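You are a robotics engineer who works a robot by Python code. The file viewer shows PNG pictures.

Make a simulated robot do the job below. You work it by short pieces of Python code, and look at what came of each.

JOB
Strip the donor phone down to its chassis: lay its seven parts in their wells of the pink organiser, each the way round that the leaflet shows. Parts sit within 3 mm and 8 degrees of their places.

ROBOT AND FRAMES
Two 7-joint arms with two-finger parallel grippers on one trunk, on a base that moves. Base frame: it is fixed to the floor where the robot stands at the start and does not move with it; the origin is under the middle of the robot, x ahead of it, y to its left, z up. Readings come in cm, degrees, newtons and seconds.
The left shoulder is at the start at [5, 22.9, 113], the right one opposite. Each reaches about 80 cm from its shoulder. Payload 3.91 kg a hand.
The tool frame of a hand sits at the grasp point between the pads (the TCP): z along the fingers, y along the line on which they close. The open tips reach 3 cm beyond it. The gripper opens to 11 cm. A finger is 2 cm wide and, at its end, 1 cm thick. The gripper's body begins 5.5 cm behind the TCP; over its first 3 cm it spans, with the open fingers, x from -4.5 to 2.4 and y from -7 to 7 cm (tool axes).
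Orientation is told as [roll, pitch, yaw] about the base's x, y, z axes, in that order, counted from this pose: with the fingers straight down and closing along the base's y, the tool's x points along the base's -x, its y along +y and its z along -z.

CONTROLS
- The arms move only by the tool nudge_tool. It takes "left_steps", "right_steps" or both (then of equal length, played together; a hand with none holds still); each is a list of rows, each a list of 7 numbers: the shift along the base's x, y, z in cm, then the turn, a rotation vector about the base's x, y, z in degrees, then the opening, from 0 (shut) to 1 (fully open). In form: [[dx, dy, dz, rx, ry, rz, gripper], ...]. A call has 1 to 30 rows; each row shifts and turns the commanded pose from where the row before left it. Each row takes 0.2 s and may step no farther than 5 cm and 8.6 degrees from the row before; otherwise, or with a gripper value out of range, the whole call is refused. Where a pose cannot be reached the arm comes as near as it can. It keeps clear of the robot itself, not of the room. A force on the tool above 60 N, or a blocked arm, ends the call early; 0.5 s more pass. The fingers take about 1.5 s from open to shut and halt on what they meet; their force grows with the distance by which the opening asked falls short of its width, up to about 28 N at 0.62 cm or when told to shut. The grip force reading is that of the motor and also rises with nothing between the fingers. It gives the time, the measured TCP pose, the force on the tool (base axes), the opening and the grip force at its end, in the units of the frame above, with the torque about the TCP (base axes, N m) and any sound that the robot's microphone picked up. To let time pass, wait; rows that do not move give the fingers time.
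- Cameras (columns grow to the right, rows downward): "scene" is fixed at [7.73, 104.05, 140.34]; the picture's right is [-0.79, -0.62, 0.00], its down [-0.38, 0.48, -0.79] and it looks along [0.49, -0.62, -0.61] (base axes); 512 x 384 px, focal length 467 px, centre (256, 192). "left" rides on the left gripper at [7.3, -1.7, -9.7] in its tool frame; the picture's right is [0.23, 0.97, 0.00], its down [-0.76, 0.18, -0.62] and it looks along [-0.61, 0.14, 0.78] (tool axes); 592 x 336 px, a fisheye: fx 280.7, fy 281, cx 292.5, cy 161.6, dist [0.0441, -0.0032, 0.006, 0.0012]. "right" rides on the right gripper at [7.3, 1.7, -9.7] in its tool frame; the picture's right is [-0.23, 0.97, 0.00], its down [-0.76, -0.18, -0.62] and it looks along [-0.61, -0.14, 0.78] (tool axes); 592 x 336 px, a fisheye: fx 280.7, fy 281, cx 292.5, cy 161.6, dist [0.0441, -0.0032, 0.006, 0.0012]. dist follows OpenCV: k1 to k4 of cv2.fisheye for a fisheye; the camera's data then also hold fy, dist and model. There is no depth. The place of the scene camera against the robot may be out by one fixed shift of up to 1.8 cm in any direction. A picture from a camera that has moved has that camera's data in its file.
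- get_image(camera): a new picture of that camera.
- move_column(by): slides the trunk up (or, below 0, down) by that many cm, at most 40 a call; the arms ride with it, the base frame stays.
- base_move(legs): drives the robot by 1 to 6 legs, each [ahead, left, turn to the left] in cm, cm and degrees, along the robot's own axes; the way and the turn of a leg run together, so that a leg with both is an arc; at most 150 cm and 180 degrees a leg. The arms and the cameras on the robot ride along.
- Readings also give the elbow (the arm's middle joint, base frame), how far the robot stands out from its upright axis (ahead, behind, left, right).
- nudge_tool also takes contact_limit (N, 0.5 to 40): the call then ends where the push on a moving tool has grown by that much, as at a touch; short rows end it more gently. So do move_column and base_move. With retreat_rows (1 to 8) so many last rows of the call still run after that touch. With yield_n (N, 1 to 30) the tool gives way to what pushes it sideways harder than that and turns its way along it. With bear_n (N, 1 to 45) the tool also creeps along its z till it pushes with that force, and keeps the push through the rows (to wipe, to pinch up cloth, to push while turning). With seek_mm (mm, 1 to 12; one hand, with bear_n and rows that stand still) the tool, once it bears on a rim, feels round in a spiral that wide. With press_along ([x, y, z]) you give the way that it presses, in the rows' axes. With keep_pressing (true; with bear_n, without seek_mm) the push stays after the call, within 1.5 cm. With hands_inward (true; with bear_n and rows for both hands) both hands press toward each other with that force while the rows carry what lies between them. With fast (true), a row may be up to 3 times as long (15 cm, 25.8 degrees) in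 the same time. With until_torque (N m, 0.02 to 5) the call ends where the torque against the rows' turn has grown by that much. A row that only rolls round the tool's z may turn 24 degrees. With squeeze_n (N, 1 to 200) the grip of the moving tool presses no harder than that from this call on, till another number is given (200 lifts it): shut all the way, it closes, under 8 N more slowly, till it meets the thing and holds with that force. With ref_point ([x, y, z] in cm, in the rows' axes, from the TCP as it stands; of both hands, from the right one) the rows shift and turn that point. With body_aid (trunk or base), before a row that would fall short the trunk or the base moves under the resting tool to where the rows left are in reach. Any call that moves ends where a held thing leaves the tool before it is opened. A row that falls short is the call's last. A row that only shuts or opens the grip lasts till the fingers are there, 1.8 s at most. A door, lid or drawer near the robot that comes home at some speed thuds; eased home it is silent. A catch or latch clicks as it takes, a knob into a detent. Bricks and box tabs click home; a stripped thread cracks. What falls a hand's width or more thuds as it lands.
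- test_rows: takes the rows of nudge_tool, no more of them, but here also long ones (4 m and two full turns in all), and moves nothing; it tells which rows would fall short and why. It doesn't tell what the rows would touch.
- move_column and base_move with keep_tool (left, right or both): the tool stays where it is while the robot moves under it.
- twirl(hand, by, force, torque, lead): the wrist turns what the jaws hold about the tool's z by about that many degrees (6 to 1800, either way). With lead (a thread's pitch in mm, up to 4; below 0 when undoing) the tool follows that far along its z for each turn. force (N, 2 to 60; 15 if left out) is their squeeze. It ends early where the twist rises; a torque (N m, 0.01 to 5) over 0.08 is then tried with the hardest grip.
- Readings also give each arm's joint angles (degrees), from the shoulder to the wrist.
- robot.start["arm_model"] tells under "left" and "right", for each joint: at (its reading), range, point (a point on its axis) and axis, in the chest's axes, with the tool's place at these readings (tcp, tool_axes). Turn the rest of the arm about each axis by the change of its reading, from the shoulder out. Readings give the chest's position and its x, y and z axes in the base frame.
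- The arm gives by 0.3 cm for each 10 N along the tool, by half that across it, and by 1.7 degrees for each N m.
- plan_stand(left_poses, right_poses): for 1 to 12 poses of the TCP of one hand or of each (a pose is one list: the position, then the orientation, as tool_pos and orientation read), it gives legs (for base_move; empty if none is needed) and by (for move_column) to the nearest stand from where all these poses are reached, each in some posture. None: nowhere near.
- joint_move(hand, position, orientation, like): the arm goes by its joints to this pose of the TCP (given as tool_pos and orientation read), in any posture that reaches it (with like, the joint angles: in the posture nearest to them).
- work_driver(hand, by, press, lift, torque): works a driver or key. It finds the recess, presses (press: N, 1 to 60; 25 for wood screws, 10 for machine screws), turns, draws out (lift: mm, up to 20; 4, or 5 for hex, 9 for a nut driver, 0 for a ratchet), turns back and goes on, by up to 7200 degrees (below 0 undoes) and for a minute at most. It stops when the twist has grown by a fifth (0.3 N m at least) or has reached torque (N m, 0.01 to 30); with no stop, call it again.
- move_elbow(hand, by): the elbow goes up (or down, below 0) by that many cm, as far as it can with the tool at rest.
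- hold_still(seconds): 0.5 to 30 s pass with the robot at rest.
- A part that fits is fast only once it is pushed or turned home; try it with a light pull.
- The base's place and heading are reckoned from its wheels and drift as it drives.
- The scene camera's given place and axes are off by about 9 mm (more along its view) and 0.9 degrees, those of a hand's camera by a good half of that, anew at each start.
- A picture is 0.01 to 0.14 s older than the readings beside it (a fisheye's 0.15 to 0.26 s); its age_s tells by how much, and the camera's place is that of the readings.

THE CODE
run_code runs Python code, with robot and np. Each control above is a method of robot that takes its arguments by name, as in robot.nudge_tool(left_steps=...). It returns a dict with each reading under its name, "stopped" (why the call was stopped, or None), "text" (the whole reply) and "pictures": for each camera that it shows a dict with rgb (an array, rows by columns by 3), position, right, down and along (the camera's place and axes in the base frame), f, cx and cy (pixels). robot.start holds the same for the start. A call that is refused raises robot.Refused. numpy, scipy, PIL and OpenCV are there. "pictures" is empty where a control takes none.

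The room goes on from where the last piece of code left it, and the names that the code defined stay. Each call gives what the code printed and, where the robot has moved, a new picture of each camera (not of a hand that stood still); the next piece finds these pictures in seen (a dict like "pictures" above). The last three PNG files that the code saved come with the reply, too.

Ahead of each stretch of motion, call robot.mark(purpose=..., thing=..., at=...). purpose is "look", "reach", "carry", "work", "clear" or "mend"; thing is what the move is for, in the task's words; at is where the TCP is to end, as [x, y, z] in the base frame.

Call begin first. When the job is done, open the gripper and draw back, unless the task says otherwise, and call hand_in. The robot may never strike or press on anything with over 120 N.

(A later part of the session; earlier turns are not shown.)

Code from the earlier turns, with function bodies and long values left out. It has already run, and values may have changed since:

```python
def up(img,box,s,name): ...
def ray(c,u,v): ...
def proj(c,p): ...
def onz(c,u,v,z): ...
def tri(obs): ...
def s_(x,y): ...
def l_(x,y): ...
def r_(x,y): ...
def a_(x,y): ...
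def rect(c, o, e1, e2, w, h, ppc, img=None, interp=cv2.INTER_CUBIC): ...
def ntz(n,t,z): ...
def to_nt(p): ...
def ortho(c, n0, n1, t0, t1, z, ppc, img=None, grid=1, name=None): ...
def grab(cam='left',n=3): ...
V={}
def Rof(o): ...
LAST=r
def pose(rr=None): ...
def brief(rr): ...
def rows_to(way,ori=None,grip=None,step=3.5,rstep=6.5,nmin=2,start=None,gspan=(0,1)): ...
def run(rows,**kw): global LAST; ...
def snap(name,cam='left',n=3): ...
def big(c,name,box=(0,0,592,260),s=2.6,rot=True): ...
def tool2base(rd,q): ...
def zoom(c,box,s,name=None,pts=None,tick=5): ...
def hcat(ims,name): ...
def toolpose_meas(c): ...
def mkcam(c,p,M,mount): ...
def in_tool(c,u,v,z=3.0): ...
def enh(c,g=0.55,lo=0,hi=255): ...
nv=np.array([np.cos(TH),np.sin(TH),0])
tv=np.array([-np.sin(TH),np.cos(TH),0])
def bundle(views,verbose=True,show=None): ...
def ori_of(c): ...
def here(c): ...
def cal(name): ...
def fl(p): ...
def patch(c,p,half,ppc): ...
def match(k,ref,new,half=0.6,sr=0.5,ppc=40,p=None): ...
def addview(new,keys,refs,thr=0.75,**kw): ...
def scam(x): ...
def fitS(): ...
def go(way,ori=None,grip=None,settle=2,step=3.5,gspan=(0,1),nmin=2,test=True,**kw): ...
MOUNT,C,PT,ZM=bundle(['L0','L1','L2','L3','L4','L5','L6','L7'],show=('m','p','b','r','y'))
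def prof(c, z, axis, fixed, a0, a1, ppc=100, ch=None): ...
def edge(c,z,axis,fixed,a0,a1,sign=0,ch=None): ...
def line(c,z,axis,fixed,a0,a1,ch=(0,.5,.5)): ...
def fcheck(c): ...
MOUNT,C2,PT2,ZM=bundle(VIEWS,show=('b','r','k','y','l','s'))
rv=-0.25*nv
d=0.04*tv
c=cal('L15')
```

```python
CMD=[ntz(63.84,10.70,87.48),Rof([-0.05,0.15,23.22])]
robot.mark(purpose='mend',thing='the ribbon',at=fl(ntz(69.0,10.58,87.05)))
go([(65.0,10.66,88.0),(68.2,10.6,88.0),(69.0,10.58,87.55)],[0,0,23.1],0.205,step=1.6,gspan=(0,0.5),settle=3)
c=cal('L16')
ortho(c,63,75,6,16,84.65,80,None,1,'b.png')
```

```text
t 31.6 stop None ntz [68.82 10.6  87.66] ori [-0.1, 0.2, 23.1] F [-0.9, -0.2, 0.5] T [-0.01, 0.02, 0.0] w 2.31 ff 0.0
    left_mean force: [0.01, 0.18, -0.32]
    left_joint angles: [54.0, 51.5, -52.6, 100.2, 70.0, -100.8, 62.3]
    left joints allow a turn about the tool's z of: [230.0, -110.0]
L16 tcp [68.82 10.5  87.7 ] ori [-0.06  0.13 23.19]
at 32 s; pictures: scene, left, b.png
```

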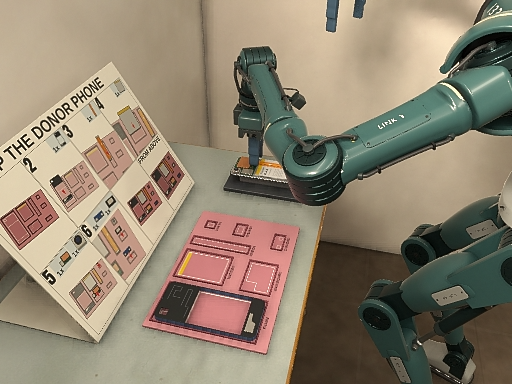

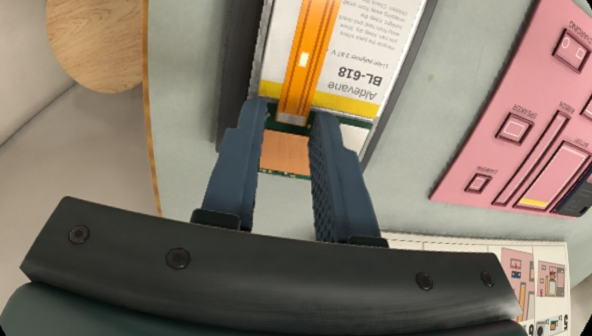

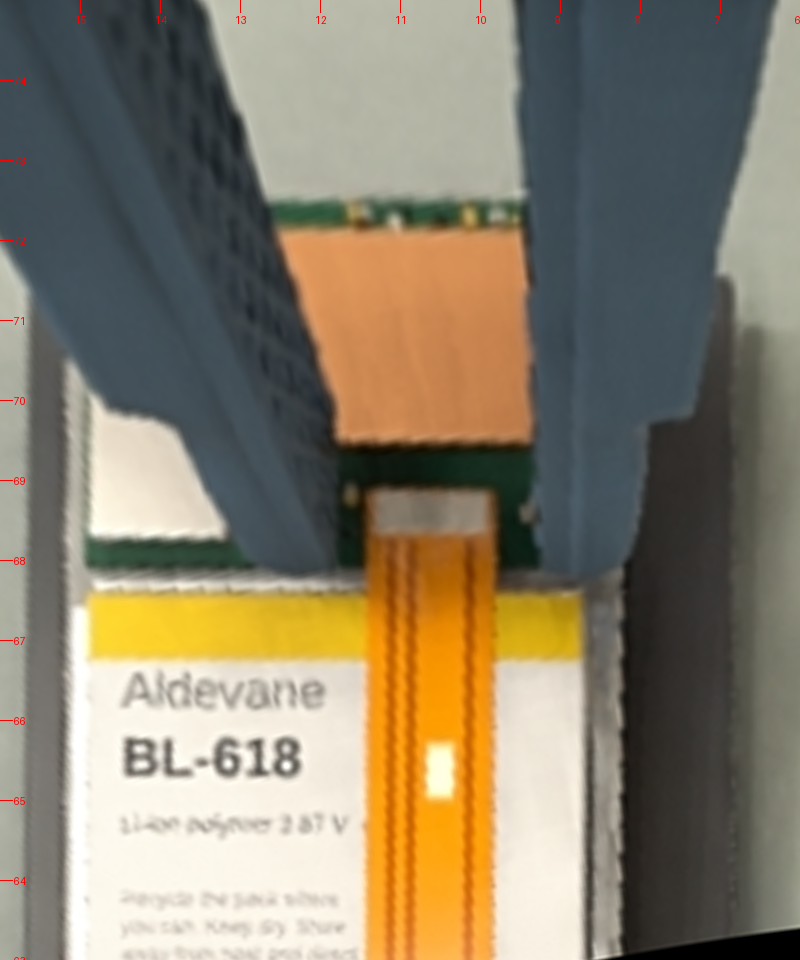

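```python
d=0.2*nv+0.1*tv; g=0.205
rr=run([[d[0],d[1],-0.1,0,0,0,g],[0,0,-0.15,0,0,0,g]]+[[0,0,-0.1,0,0,0,g]]*5+[[0,0,0,0,0,0,g]],contact_limit=2.5)
c=cal('L17')
ortho(c,63,75,6,16,84.65,80,None,1,'b.png')
```

```text
t 33.4 stop stopped in row 6 (left hand): the force on the tool changed by as much as was asked; the commanded pose now lies on the row's line, as far along as the tool got ntz [69.2  10.63 87.  ] ori [-0.1, 0.2, 23.1] F [0.7, 0.5, -0.2] T [0.0, 0.02, 0.01] w 2.33 ff 0.7
    left_joint angles: [53.6, 51.3, -52.9, 98.9, 69.4, -100.0, 61.3]
    left joints allow a turn about the tool's z of: [230.0, -120.0]
    stopped in row 6 (left hand): the force on the tool changed by as much as was asked; the commanded pose now lies on the row's line, as far along as the tool got
L17 tcp [69.24 10.56 87.02] ori [-0.07  0.15 23.13]
at 33 s; pictures: scene, left, b.png
```

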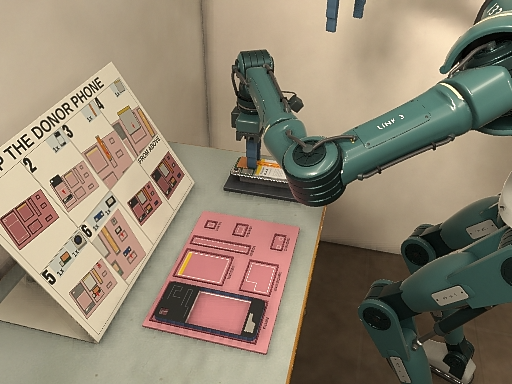

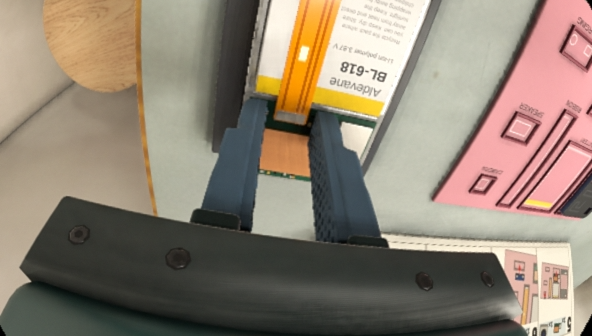

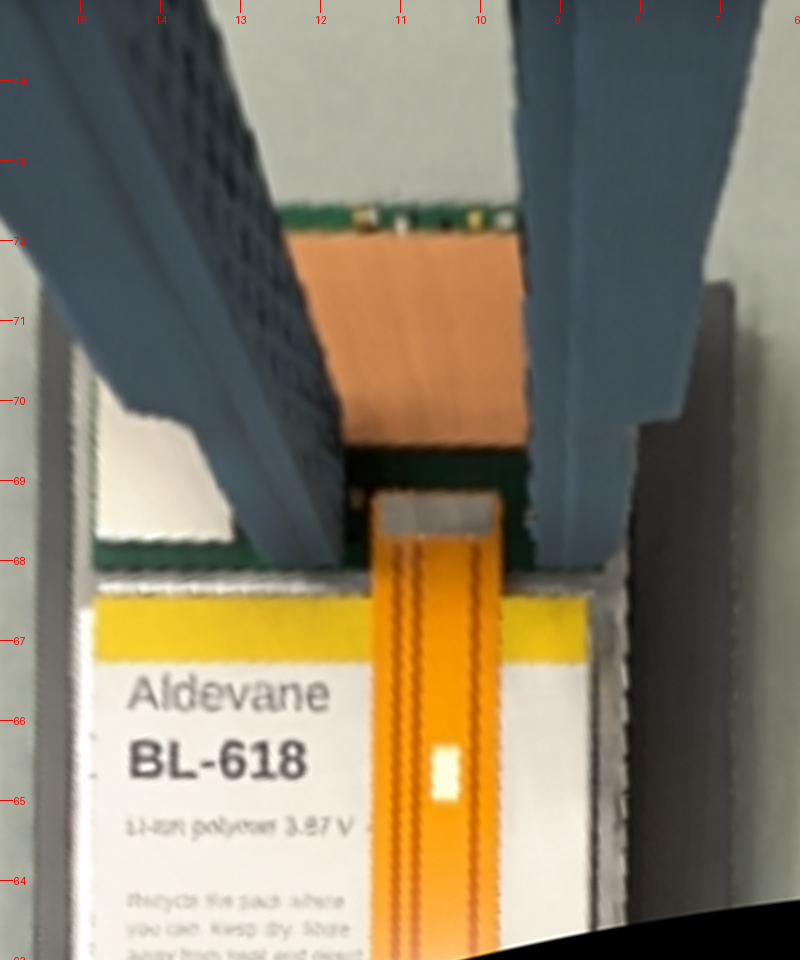

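```python
d=-0.06*nv+0.02*tv
run([[d[0],d[1],0.02,0,0,0,0.205],[0]*7,[0]*7,[0]*7],squeeze_n=18)
c=cal('L18')
robot.mark(purpose='carry',thing='the ribbon',at=fl(ntz(69.2,10.6,88.8)))
if LAST['left_grip_width']>1.2:
    run([[0,0,0.3,0,0,0,0],[0,0,0.45,0,0,0,0],[0,0,0.5,0,0,0,0],[0,0,0.5,0,0,0,0],[0]*7,[0]*7],contact_limit=15)
c=cal('L19'); V['S19']=grab('scene',4)
hcat([ortho(C['L18'],60,73,6,15,84.7,70,None,1),ortho(c,60,73,6,15,84.7+c['tp'][2]-C['L18']['tp'][2],70,None,1)],'b.png')
zoom(V['S19'],(218,136,322,206),12,'c.png')
```

```text
t 34.5 stop None ntz [69.16 10.7  87.01] ori [-0.2, 0.2, 23.2] F [0.5, 0.2, -0.7] T [0.02, 0.0, 0.01] w 1.55 ff 15.9
    left_mean force: [-0.05, -0.28, 0.21]
    left_joint angles: [53.5, 51.5, -52.8, 99.3, 69.5, -100.0, 61.5]
    left joints allow a turn about the tool's z of: [230.0, -120.0]
L18 tcp [69.14 10.66 87.04] ori [-0.14  0.14 23.19]
t 35.6 stop stopped in row 3 (left hand): the held thing left the tool; the commanded pose is now the measured one ntz [69.18 10.68 87.56] ori [-0.1, 0.1, 23.2] F [0.1, -0.2, 0.2] T [0.03, -0.01, 0.01] w 0.04 ff 21.8
    left_joint angles: [53.9, 51.5, -52.5, 99.6, 69.8, -100.7, 61.8]
    left joints allow a turn about the tool's z of: [230.0, -110.0]
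    stopped in row 3 (left hand): the held thing left the tool; the commanded pose is now the measured one
L19 tcp [69.13 10.68 87.59] ori [-0.06  0.   23.19]
at 36 s; pictures: scene, left, b.png, c.png
```

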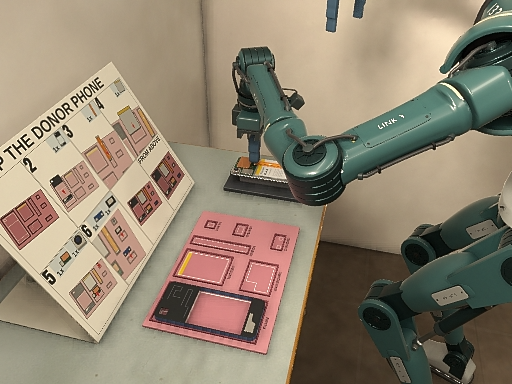

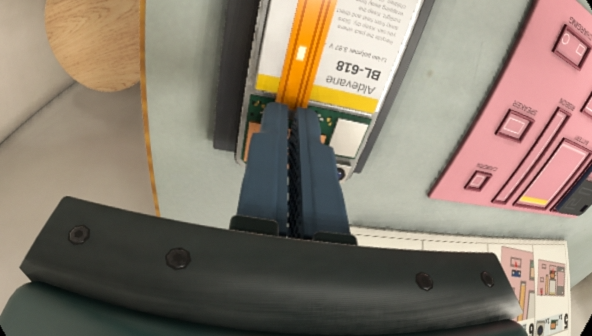

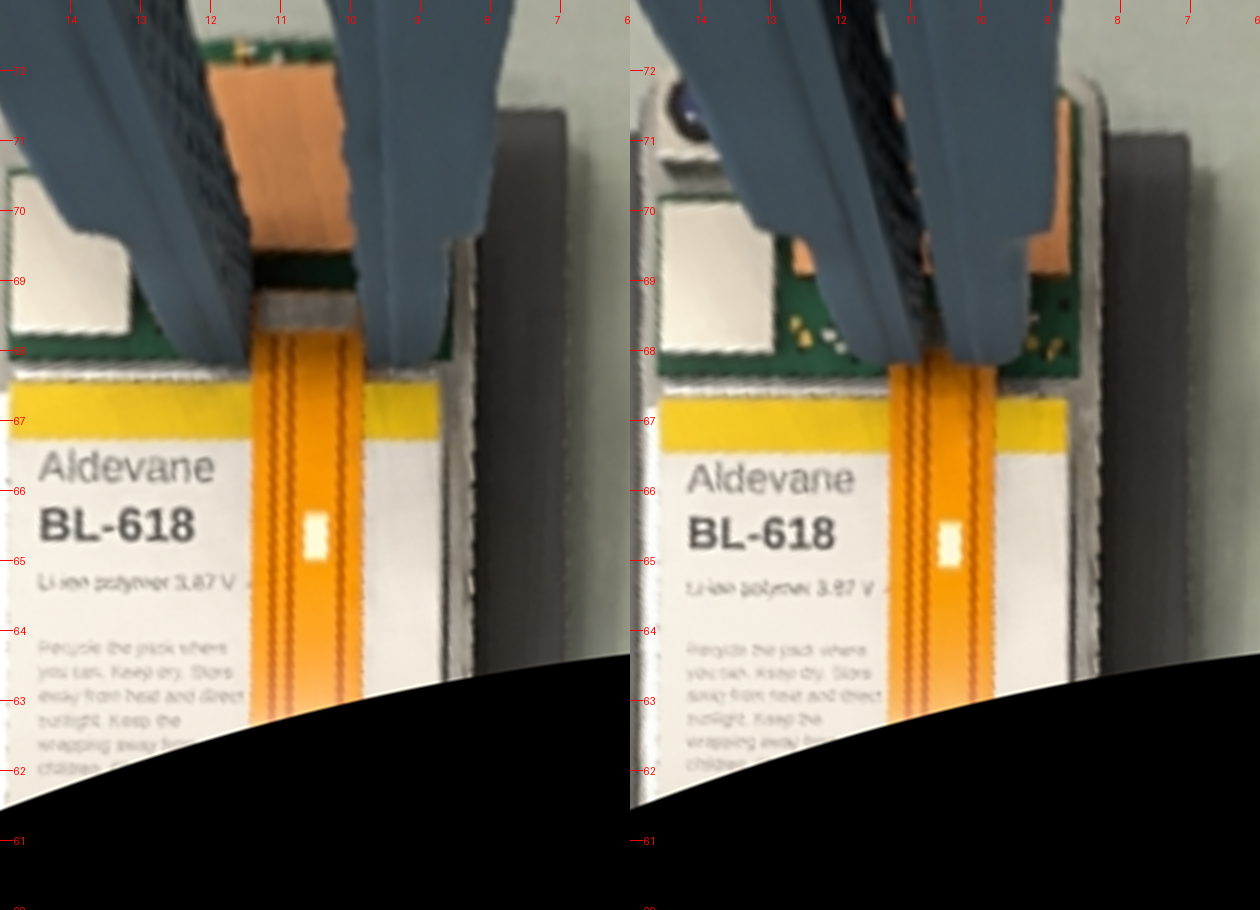

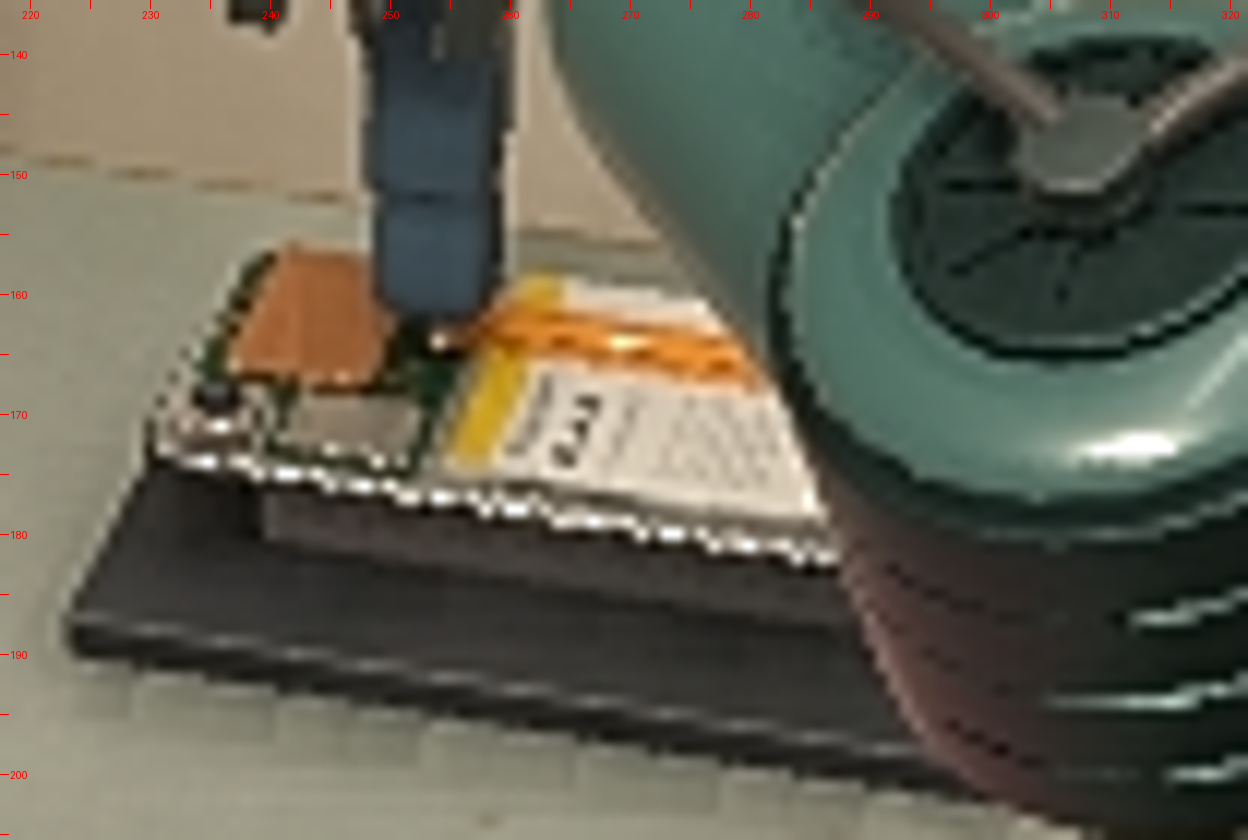

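```python
robot.mark(purpose='mend',thing='the ribbon',at=fl(ntz(69.05,10.62,87.02)))
g=0.205; d=-0.1*nv-0.03*tv
run([[0,0,0,0,0,0,g],[d[0],d[1],-0.15,0,0,0,g],[0,0,-0.15,0,0,0,g]]+[[0,0,-0.1,0,0,0,g]]*4+[[0,0,0,0,0,0,g]],contact_limit=2.5)
c=cal('L20')
ortho(c,63,75,6,16,84.65,80,None,1,'b.png')
```

```text
t 37.7 stop None ntz [69.02 10.69 87.  ] ori [-0.2, 0.1, 23.1] F [-0.1, 0.2, 0.4] T [0.05, 0.0, 0.01] w 2.3 ff 0.0
    left_joint angles: [53.2, 51.6, -52.7, 99.8, 69.3, -100.0, 61.8]
    left joints allow a turn about the tool's z of: [230.0, -120.0]
L20 tcp [68.96 10.6  87.  ] ori [-0.13  0.06 23.14]
at 38 s; pictures: scene, left, b.png
```

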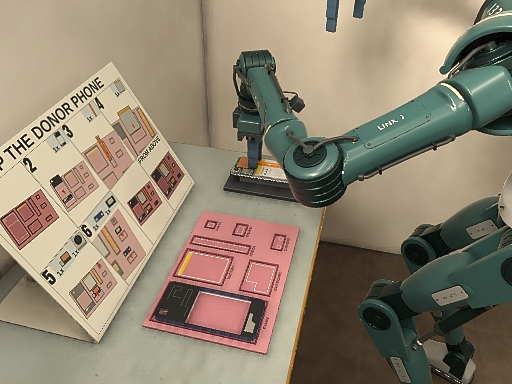

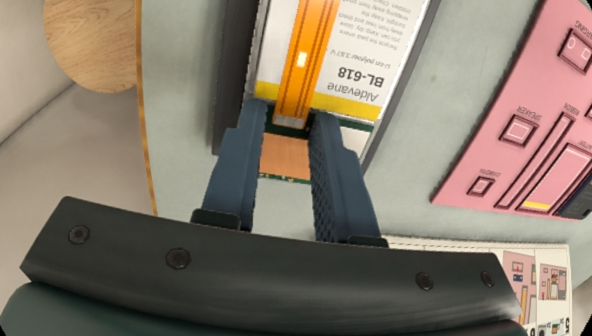

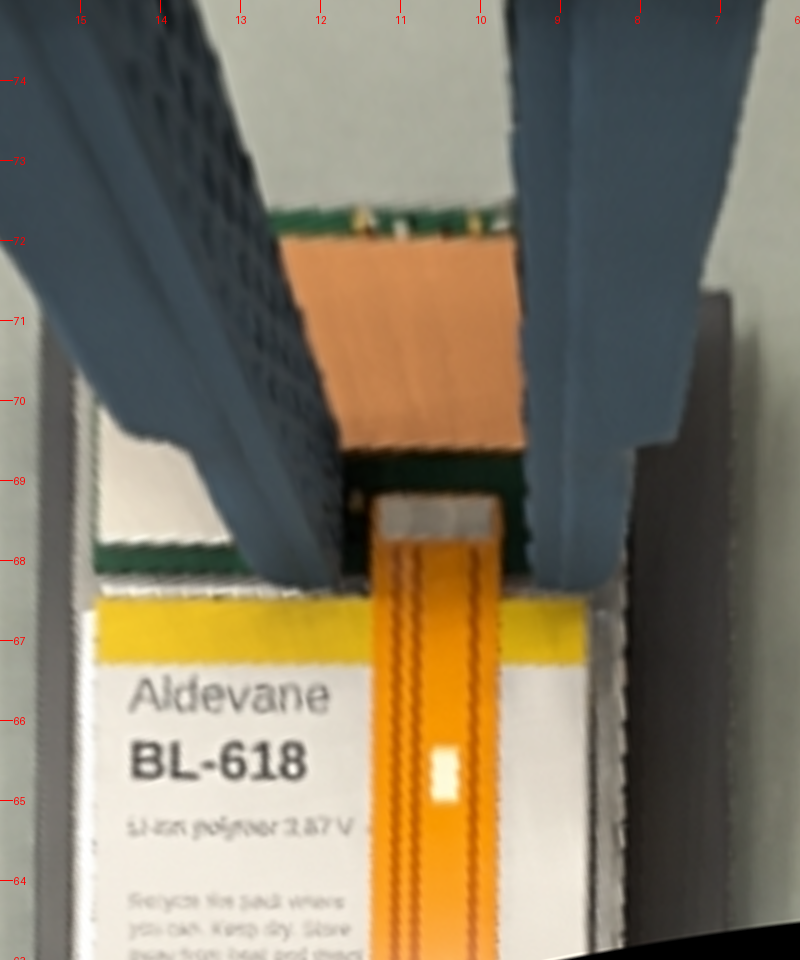

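```python
run([[0,0,-0.04,0,0,0,0.205],[0]*7,[0]*7,[0]*7],squeeze_n=200)
c=cal('L21')
robot.mark(purpose='work',thing='the ribbon',at=fl(ntz(69.0,10.62,87.2)))
run([[0,0,0.17,0,0,0,0],[0]*7,[0]*7,[0]*7])
c=cal('L22')
hcat([zoom(V['L21'],(250,40,340,150),8),zoom(V['L22'],(250,40,340,150),8)],'a.png')
```

```text
t 38.8 stop None ntz [68.98 10.78 86.95] ori [0.0, -0.2, 23.1] F [0.2, 0.5, 2.8] T [-0.01, -0.05, -0.02] w 1.52 ff 28.4
    left_mean force: [0.0, 0.34, 2.39]
    left_joint angles: [53.1, 51.7, -52.6, 99.9, 69.3, -99.9, 61.8]
    left joints allow a turn about the tool's z of: [230.0, -120.0]
    heard: pop
L21 tcp [68.91 10.73 86.98] ori [-0.04 -0.11 23.19]
t 39.7 stop None ntz [69.05 10.78 87.03] ori [0.0, -0.1, 23.1] F [-0.2, 0.7, 0.7] T [0.02, 0.02, -0.01] w 1.52 ff 27.7
    left_mean force: [-0.19, 0.45, 0.45]
    left_joint angles: [53.2, 51.6, -52.7, 99.8, 69.3, -100.0, 61.8]
    left joints allow a turn about the tool's z of: [230.0, -120.0]
L22 tcp [69.01 10.68 87.04] ori [ 0.06 -0.07 23.14]
at 40 s; pictures: scene, left, a.png
```

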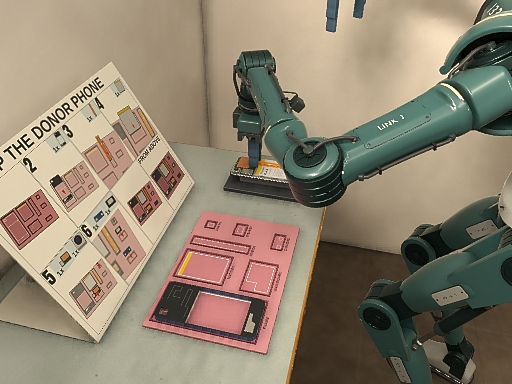

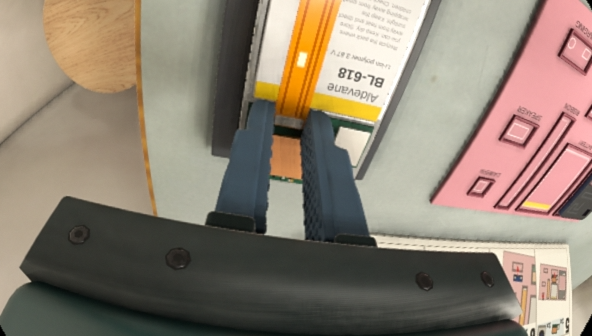

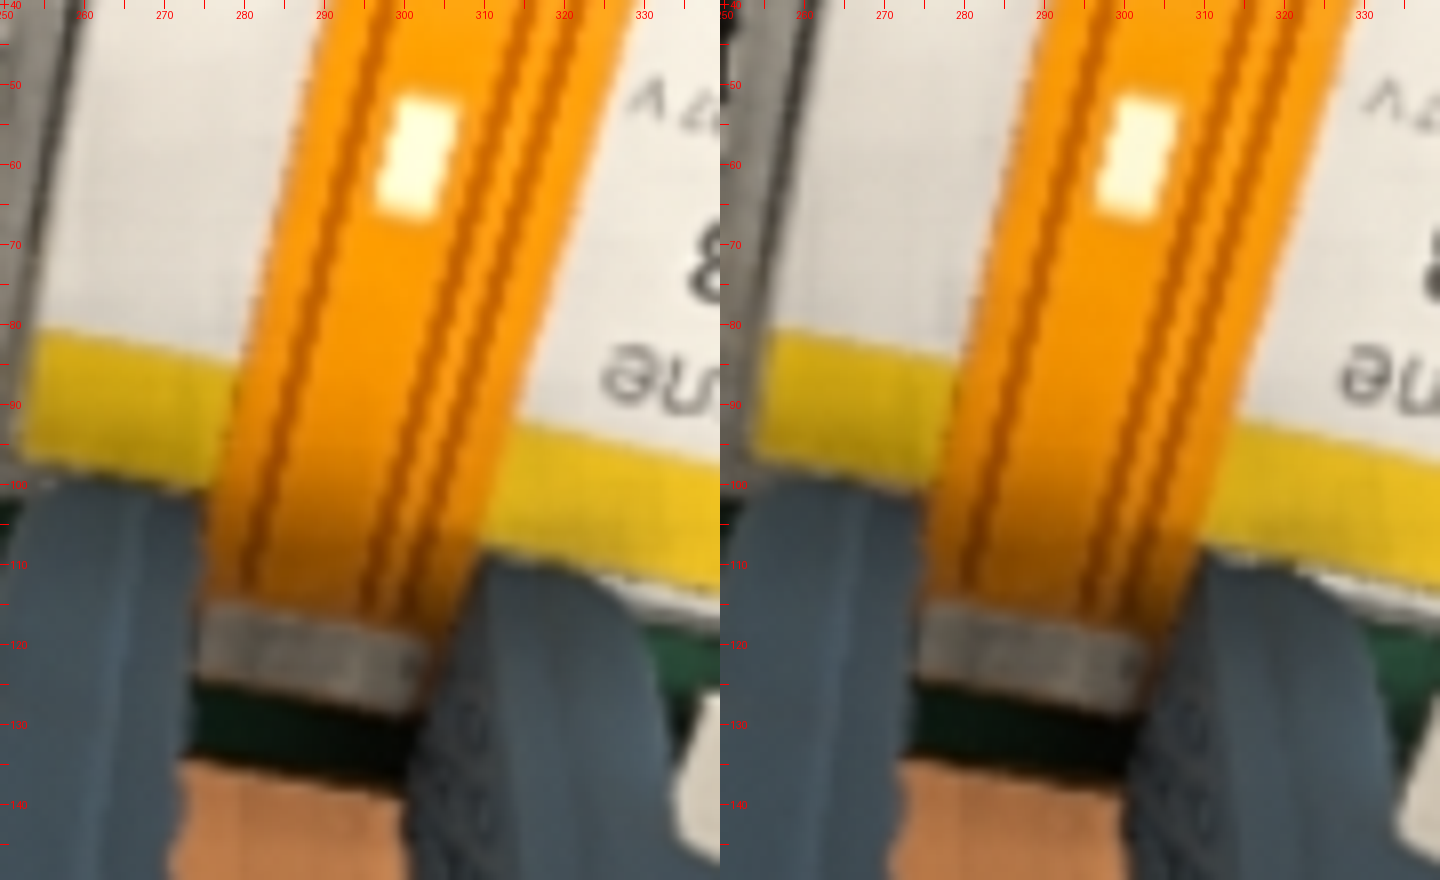

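```python
robot.mark(purpose='carry',thing='the ribbon',at=fl(ntz(69.0,10.62,88.8)))
run([[0,0,0.15,0,0,0,0],[0,0,0.25,0,0,0,0],[0,0,0.4,0,0,0,0],[0,0,0.5,0,0,0,0],[0,0,0.4,0,0,0,0],[0]*7,[0]*7],contact_limit=12)
c=cal('L23'); V['S23']=grab('scene',4)
hcat([ortho(C['L22'],60,73,6,15,84.7,70,None,1),ortho(c,60,73,6,15,84.7+c['tp'][2]-C['L22']['tp'][2],70,None,1)],'b.png')
zoom(V['S23'],(218,136,322,206),12,'c.png')
```

```text
t 41.3 stop None ntz [68.98 10.62 88.74] ori [0.0, -0.1, 23.0] F [0.7, 0.4, -0.4] T [0.0, 0.02, 0.01] w 1.52 ff 27.6
    left_mean force: [-0.15, 0.3, 0.22]
    left_joint angles: [54.8, 51.6, -51.8, 100.4, 70.6, -102.3, 62.3]
    left joints allow a turn about the tool's z of: [230.0, -110.0]
L23 tcp [68.94 10.56 88.79] ori [-0.   -0.06 23.08]
at 41 s; pictures: scene, left, b.png, c.png
```

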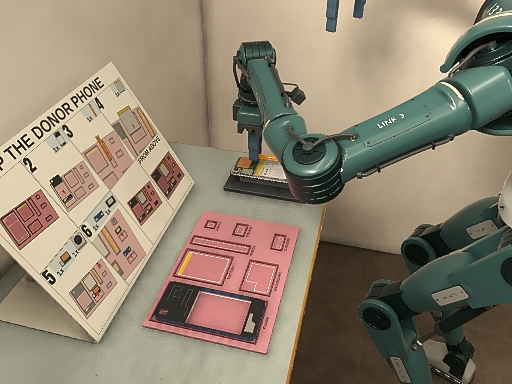

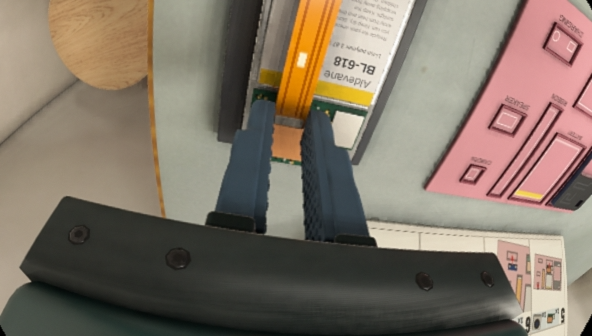

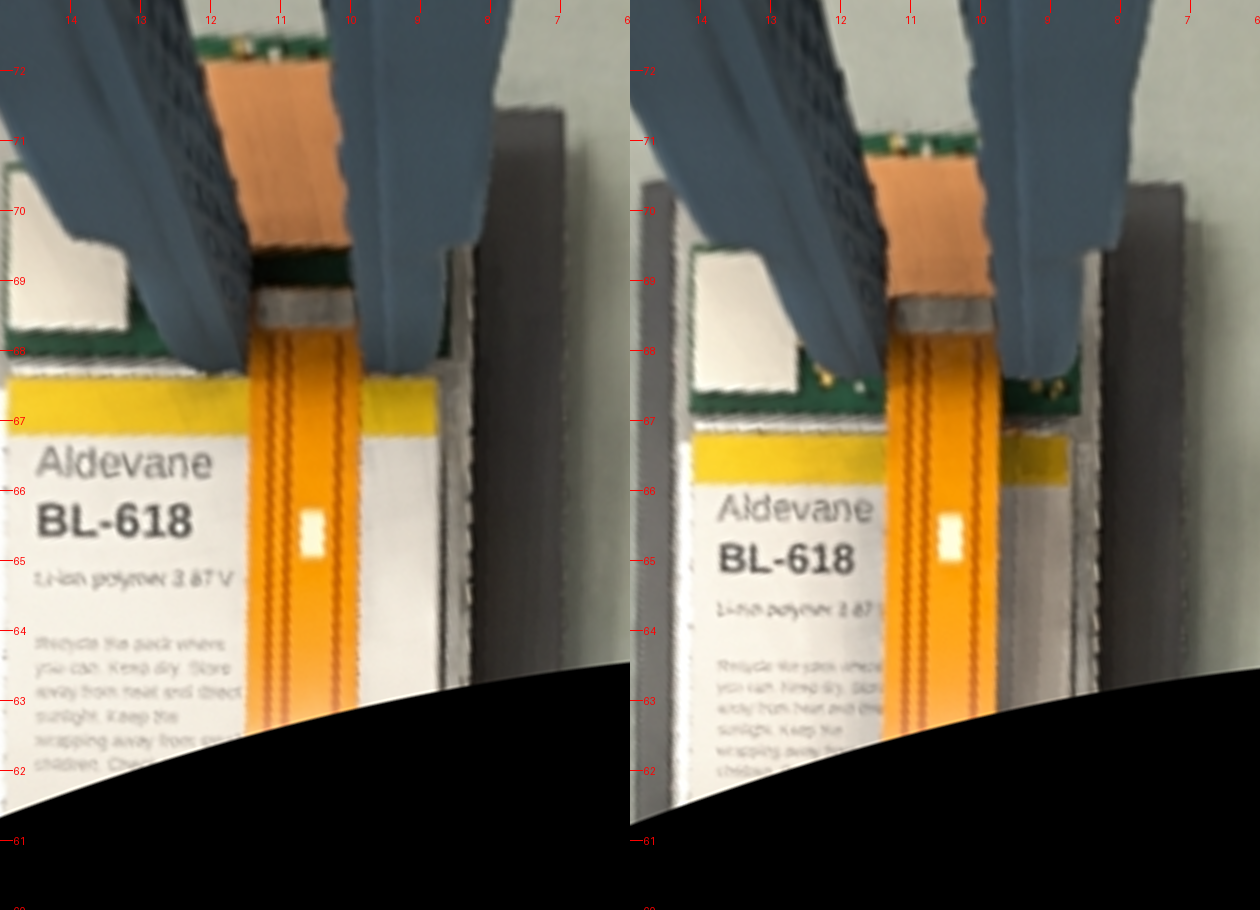

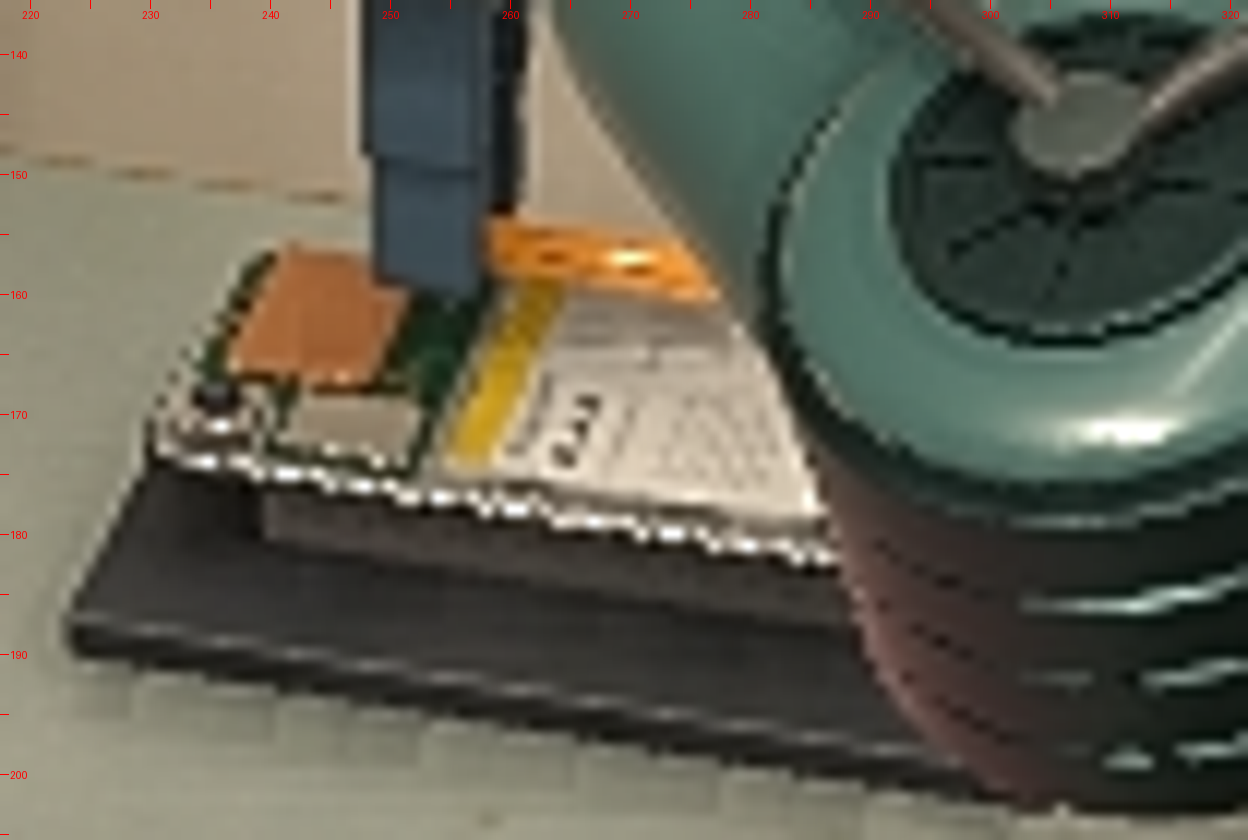

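```python
CMD=[ntz(68.97,10.62,88.76),Rof([0,-0.06,23.08])]
robot.mark(purpose='carry',thing='the ribbon',at=fl(ntz(74.88,33.82,84.05)))
go([(70.3,17,89.3),(74.2,30.5,87.3),(74.88,33.82,84.8)],[0,0,23.2],0.0,step=3,settle=3)
c=cal('L24'); V['S24']=grab('scene',4)
zr=c['tp'][2]-2.28
hcat([ortho(c,66,78,29,38,ZM,75,None,1),ortho(c,66,78,29,38,zr,75,None,1)],'b.png')
zoom(V['S24'],(175,205,275,275),13,'c.png')
```

```text
t 44.2 stop None ntz [75.06 33.79 84.75] ori [0.0, -0.1, 23.1] F [0.3, 0.8, 0.0] T [-0.04, -0.01, 0.02] w 1.52 ff 27.6
    left_mean force: [-0.03, 0.01, -0.43]
    left_joint angles: [42.4, 73.4, -45.7, 81.0, 78.3, -86.1, 25.8]
    left joints allow a turn about the tool's z of: [190.0, -140.0]
L24 tcp [75.1  33.79 84.79] ori [-0.   -0.06 23.13]
at 44 s; pictures: scene, left, b.png, c.png
```

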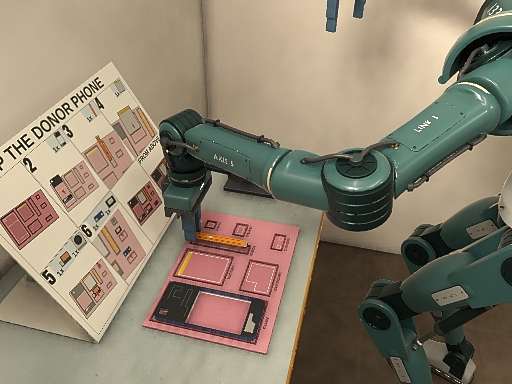

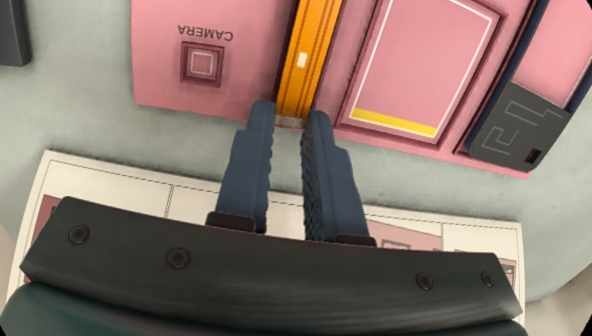

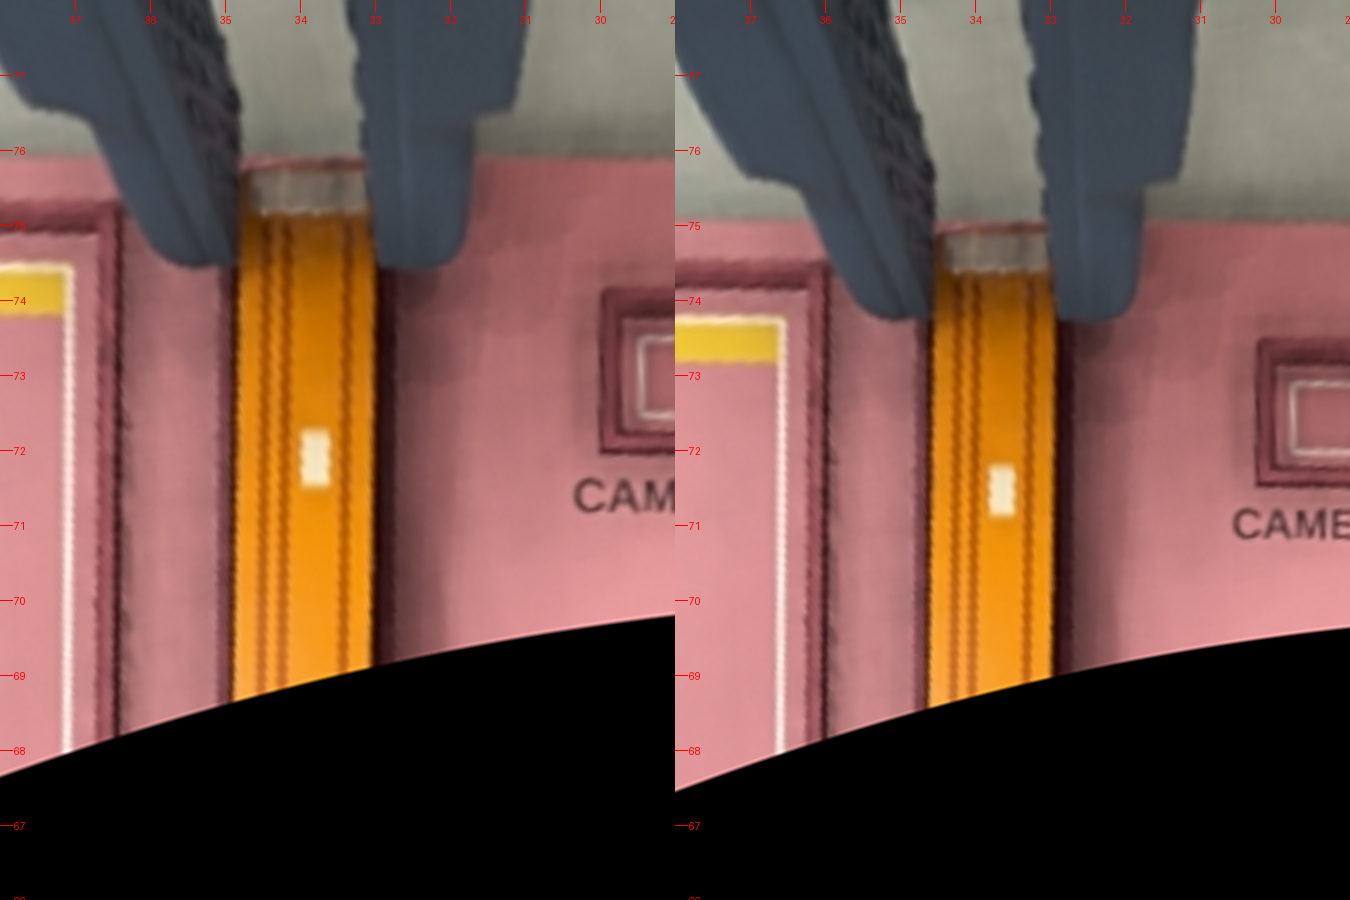

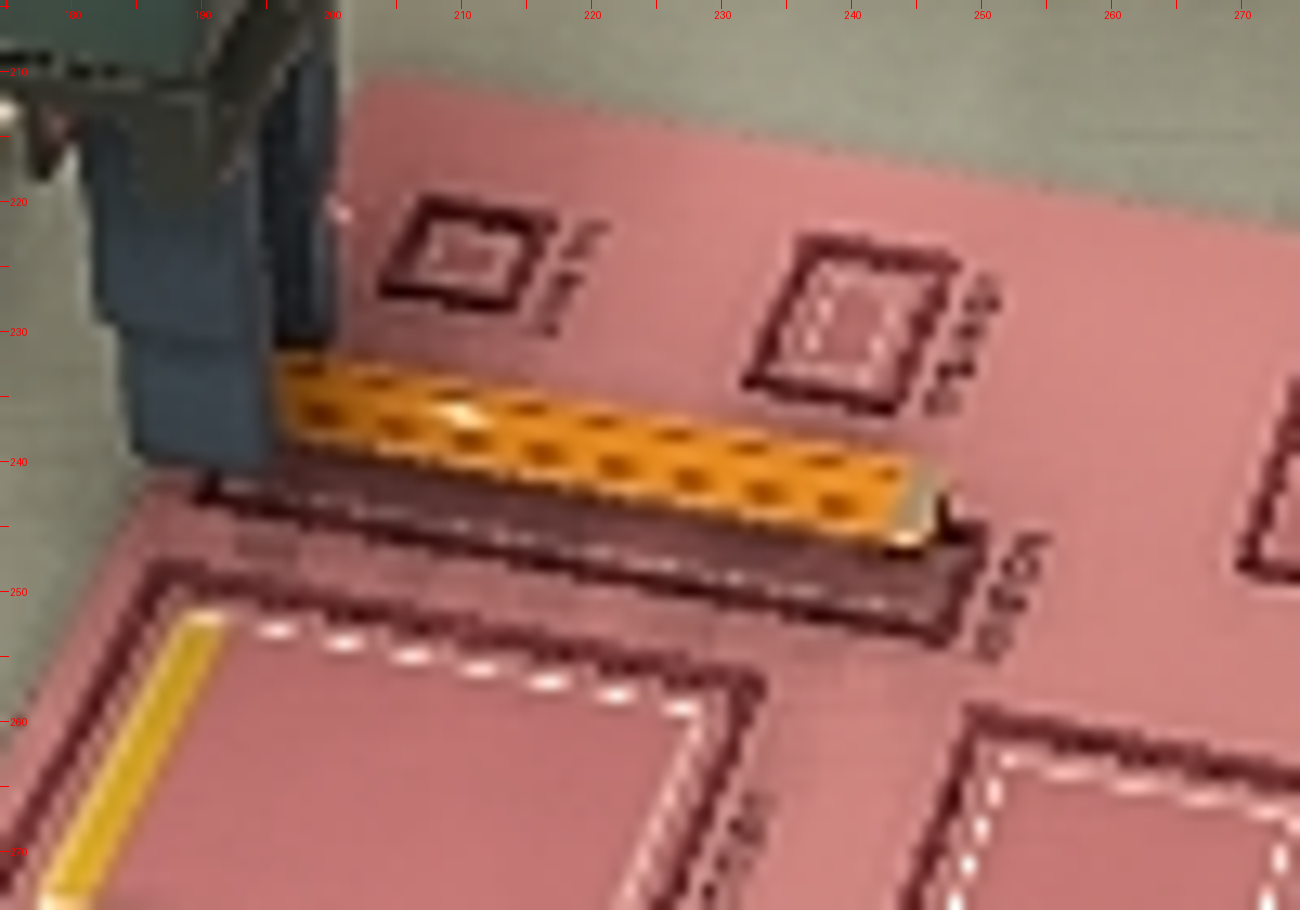

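```python
ortho(c,67,78,24,46,ZM,65,None,1,'a.png')
for v in ['L6','L7','L24']:
    cc=C[v]
    print(v,'batR',[line(cc,ZM,'t',r_,36.75,37.3) for r_ in [(68.5,70),(70,71.5),(71.5,73.3)]],'yellow',edge(cc,ZM,'n',(37.2,37.7),73.4,74.0,-1,ch=(0,0,1)),'cam t',line(cc,ZM,'t',(72.6,73.2),28.05,28.7),line(cc,ZM,'t',(72.6,73.2),29.1,29.65),'n',line(cc,ZM,'n',(28.6,29.2),72.15,72.7),line(cc,ZM,'n',(28.6,29.2),73.1,73.7))
cc=C['L6']; print('rib print',[(line(cc,ZM,'t',r_,34.15,34.55),line(cc,ZM,'t',r_,32.95,33.45)) for r_ in [(65,67),(68.5,70.5),(72,74)]],line(cc,ZM,'n',(33.5,34.1),64.2,64.7),line(cc,ZM,'n',(33.5,34.1),74.2,74.7))
print('ribbon',[(edge(c,zr,'t',r_,34.3,34.9,-1,ch=(1,1,-2)),edge(c,zr,'t',r_,32.7,33.3,1,ch=(1,1,-2))) for r_ in [(69.2,70),(70.5,71.5),(72.3,73.3)]],'mark',edge(c,zr,'n',(33.55,33.75),70.8,71.4,1),edge(c,zr,'n',(33.55,33.75),71.5,72.1,-1))
cc=C['L11']; print('L11 mark',edge(cc,84.71,'n',(10.3,10.55),64.7,65.3,1),edge(cc,84.71,'n',(10.3,10.55),65.4,66.1,-1),'ends',edge(cc,84.71,'n',(10,11),57.9,58.3,1,ch=(1,0,0)),edge(cc,84.71,'n',(10,11),68.7,69.2,-1,ch=(1,0,0)))
```

```text
L6 batR [36.99, 36.98, 36.97] yellow 73.81 cam t 28.37 29.3 n 72.36 73.34
L7 batR [36.99, 36.98, 36.98] yellow 73.8 cam t 28.36 29.22 n 72.38 73.35
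L24 batR [37.1, 37.09, 37.08] yellow 73.87 cam t 28.44 29.45 n 72.46 73.47
rib print [(34.38, 33.24), (34.35, 33.21), (34.33, 33.19)] 64.36 74.43
ribbon [(34.6, 32.97), (34.58, 32.96), (34.56, 32.95)] mark 71.13 71.8
L11 mark 65.04 65.73 ends 58.22 68.89
at 44 s; pictures: a.png
```

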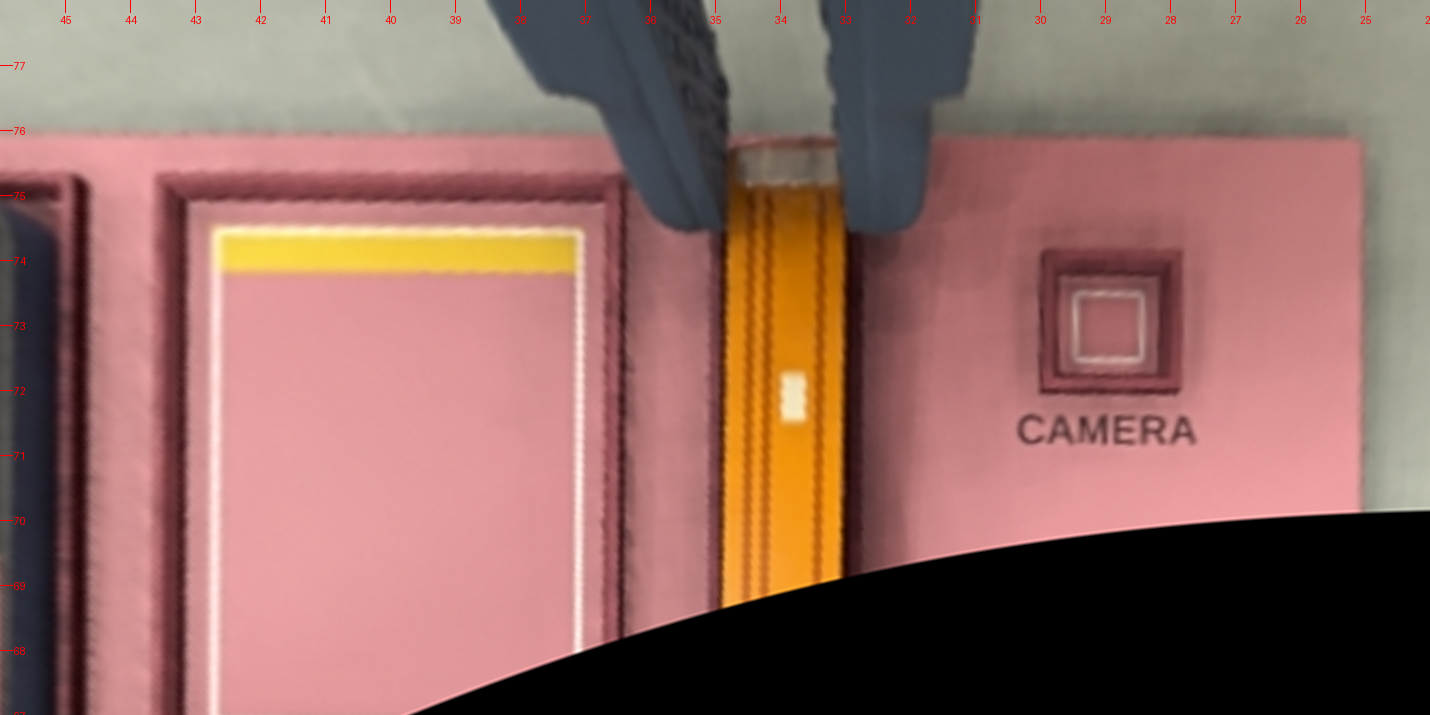

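```python
d=-0.14*nv+0.12*tv
rr=run([[d[0],d[1],-0.3,0,0,0.15,0],[0,0,-0.2,0,0,0,0],[0,0,-0.12,0,0,0,0],[0]*7,[0]*7],contact_limit=3)
c=cal('L25')
def rcheck(c):
    zr=c['tp'][2]-2.28
    br=[line(c,ZM,'t',r_,36.75,37.4) for r_ in [(68.5,70),(70,71.5),(71.5,73.3)]]
    ct=(line(c,ZM,'t',(72.6,73.2),28.05,28.75)+line(c,ZM,'t',(72.6,73.2),29.1,29.7))/2; cn=(line(c,ZM,'n',(28.6,29.2),72.15,72.75)+line(c,ZM,'n',(28.6,29.2),73.1,73.75))/2
    y=edge(c,ZM,'n',(37.3,37.8),73.4,74.1,-1,ch=(0,0,1))
    dt=(br[1]-36.98+ct-28.835)/2; dn=(y-73.81+cn-72.85)/2
    e=[(edge(c,zr,'t',r_,34.3,34.95,-1,ch=(1,1,-2))+edge(c,zr,'t',r_,32.7,33.4,1,ch=(1,1,-2)))/2 for r_ in [(69.2,70),(70.5,71.5),(72.3,73.3)]]
    m=(edge(c,zr,'n',(33.55,33.8),70.6,71.3,1)+edge(c,zr,'n',(33.55,33.8),71.4,72.1,-1))/2
    print('view offset',round(dn,2),round(dt,2),br,'ribbon t',e,'-> needs n %.2f t %.2f'%(69.395+dn-(m-1.83),33.78+dt-e[0]))
rcheck(C['L24']); rcheck(c)
```

```text
t 45.4 stop None ntz [74.81 34.04 84.24] ori [0.0, -0.1, 23.1] F [-0.2, 0.7, 0.5] T [-0.01, 0.0, -0.01] w 1.52 ff 27.5
    left_mean force: [0.48, -0.1, -0.01]
    left_joint angles: [41.3, 73.9, -45.8, 81.4, 78.6, -84.9, 25.8]
    left joints allow a turn about the tool's z of: [190.0, -140.0]
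L25 tcp [74.78 33.97 84.22] ori [ 0.04 -0.08 23.14]
view offset 0.08 0.11 [37.1, 37.09, 37.08] ribbon t [33.785, 33.769999999999996, 33.755] -> needs n -0.16 t 0.11
view offset 0.08 0.08 [37.07, 37.06, 37.06] ribbon t [33.965, 33.945, 33.92] -> needs n 0.16 t -0.11
at 45 s; pictures: scene, left
```

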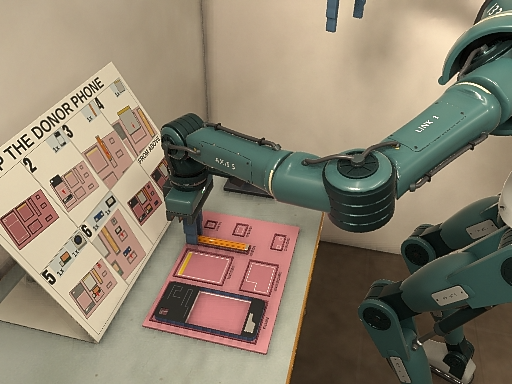

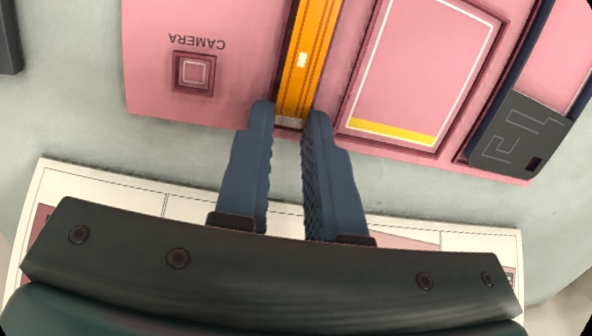

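```python
d=0.14*nv-0.08*tv
rr=run([[d[0],d[1],-0.03,0,0,0.3,0],[0,0,-0.06,0,0,0,0],[0,0,-0.06,0,0,0,0],[0,0,-0.04,0,0,0,0],[0]*7,[0]*7],contact_limit=2.5)
c=cal('L26'); rcheck(c); V['S26']=grab('scene',4)
zoom(V['S26'],(175,205,275,275),13,'c.png')
```

```text
t 46.8 stop None ntz [74.99 33.99 84.06] ori [0.0, 0.1, 23.7] F [-0.6, -0.4, -0.8] T [-0.02, 0.01, -0.02] w 1.52 ff 27.9
    left_mean force: [-0.25, -0.18, -0.06]
    left_joint angles: [41.4, 73.5, -45.9, 80.8, 78.3, -84.9, 26.1]
    left joints allow a turn about the tool's z of: [190.0, -140.0]
L26 tcp [74.91 33.93 83.99] ori [3.000e-02 2.000e-02 2.368e+01]
view offset 0.05 0.07 [37.06, 37.05, 37.04] ribbon t [33.879999999999995, 33.870000000000005, 33.870000000000005] -> needs n 0.01 t -0.03
at 47 s; pictures: scene, c.png
```

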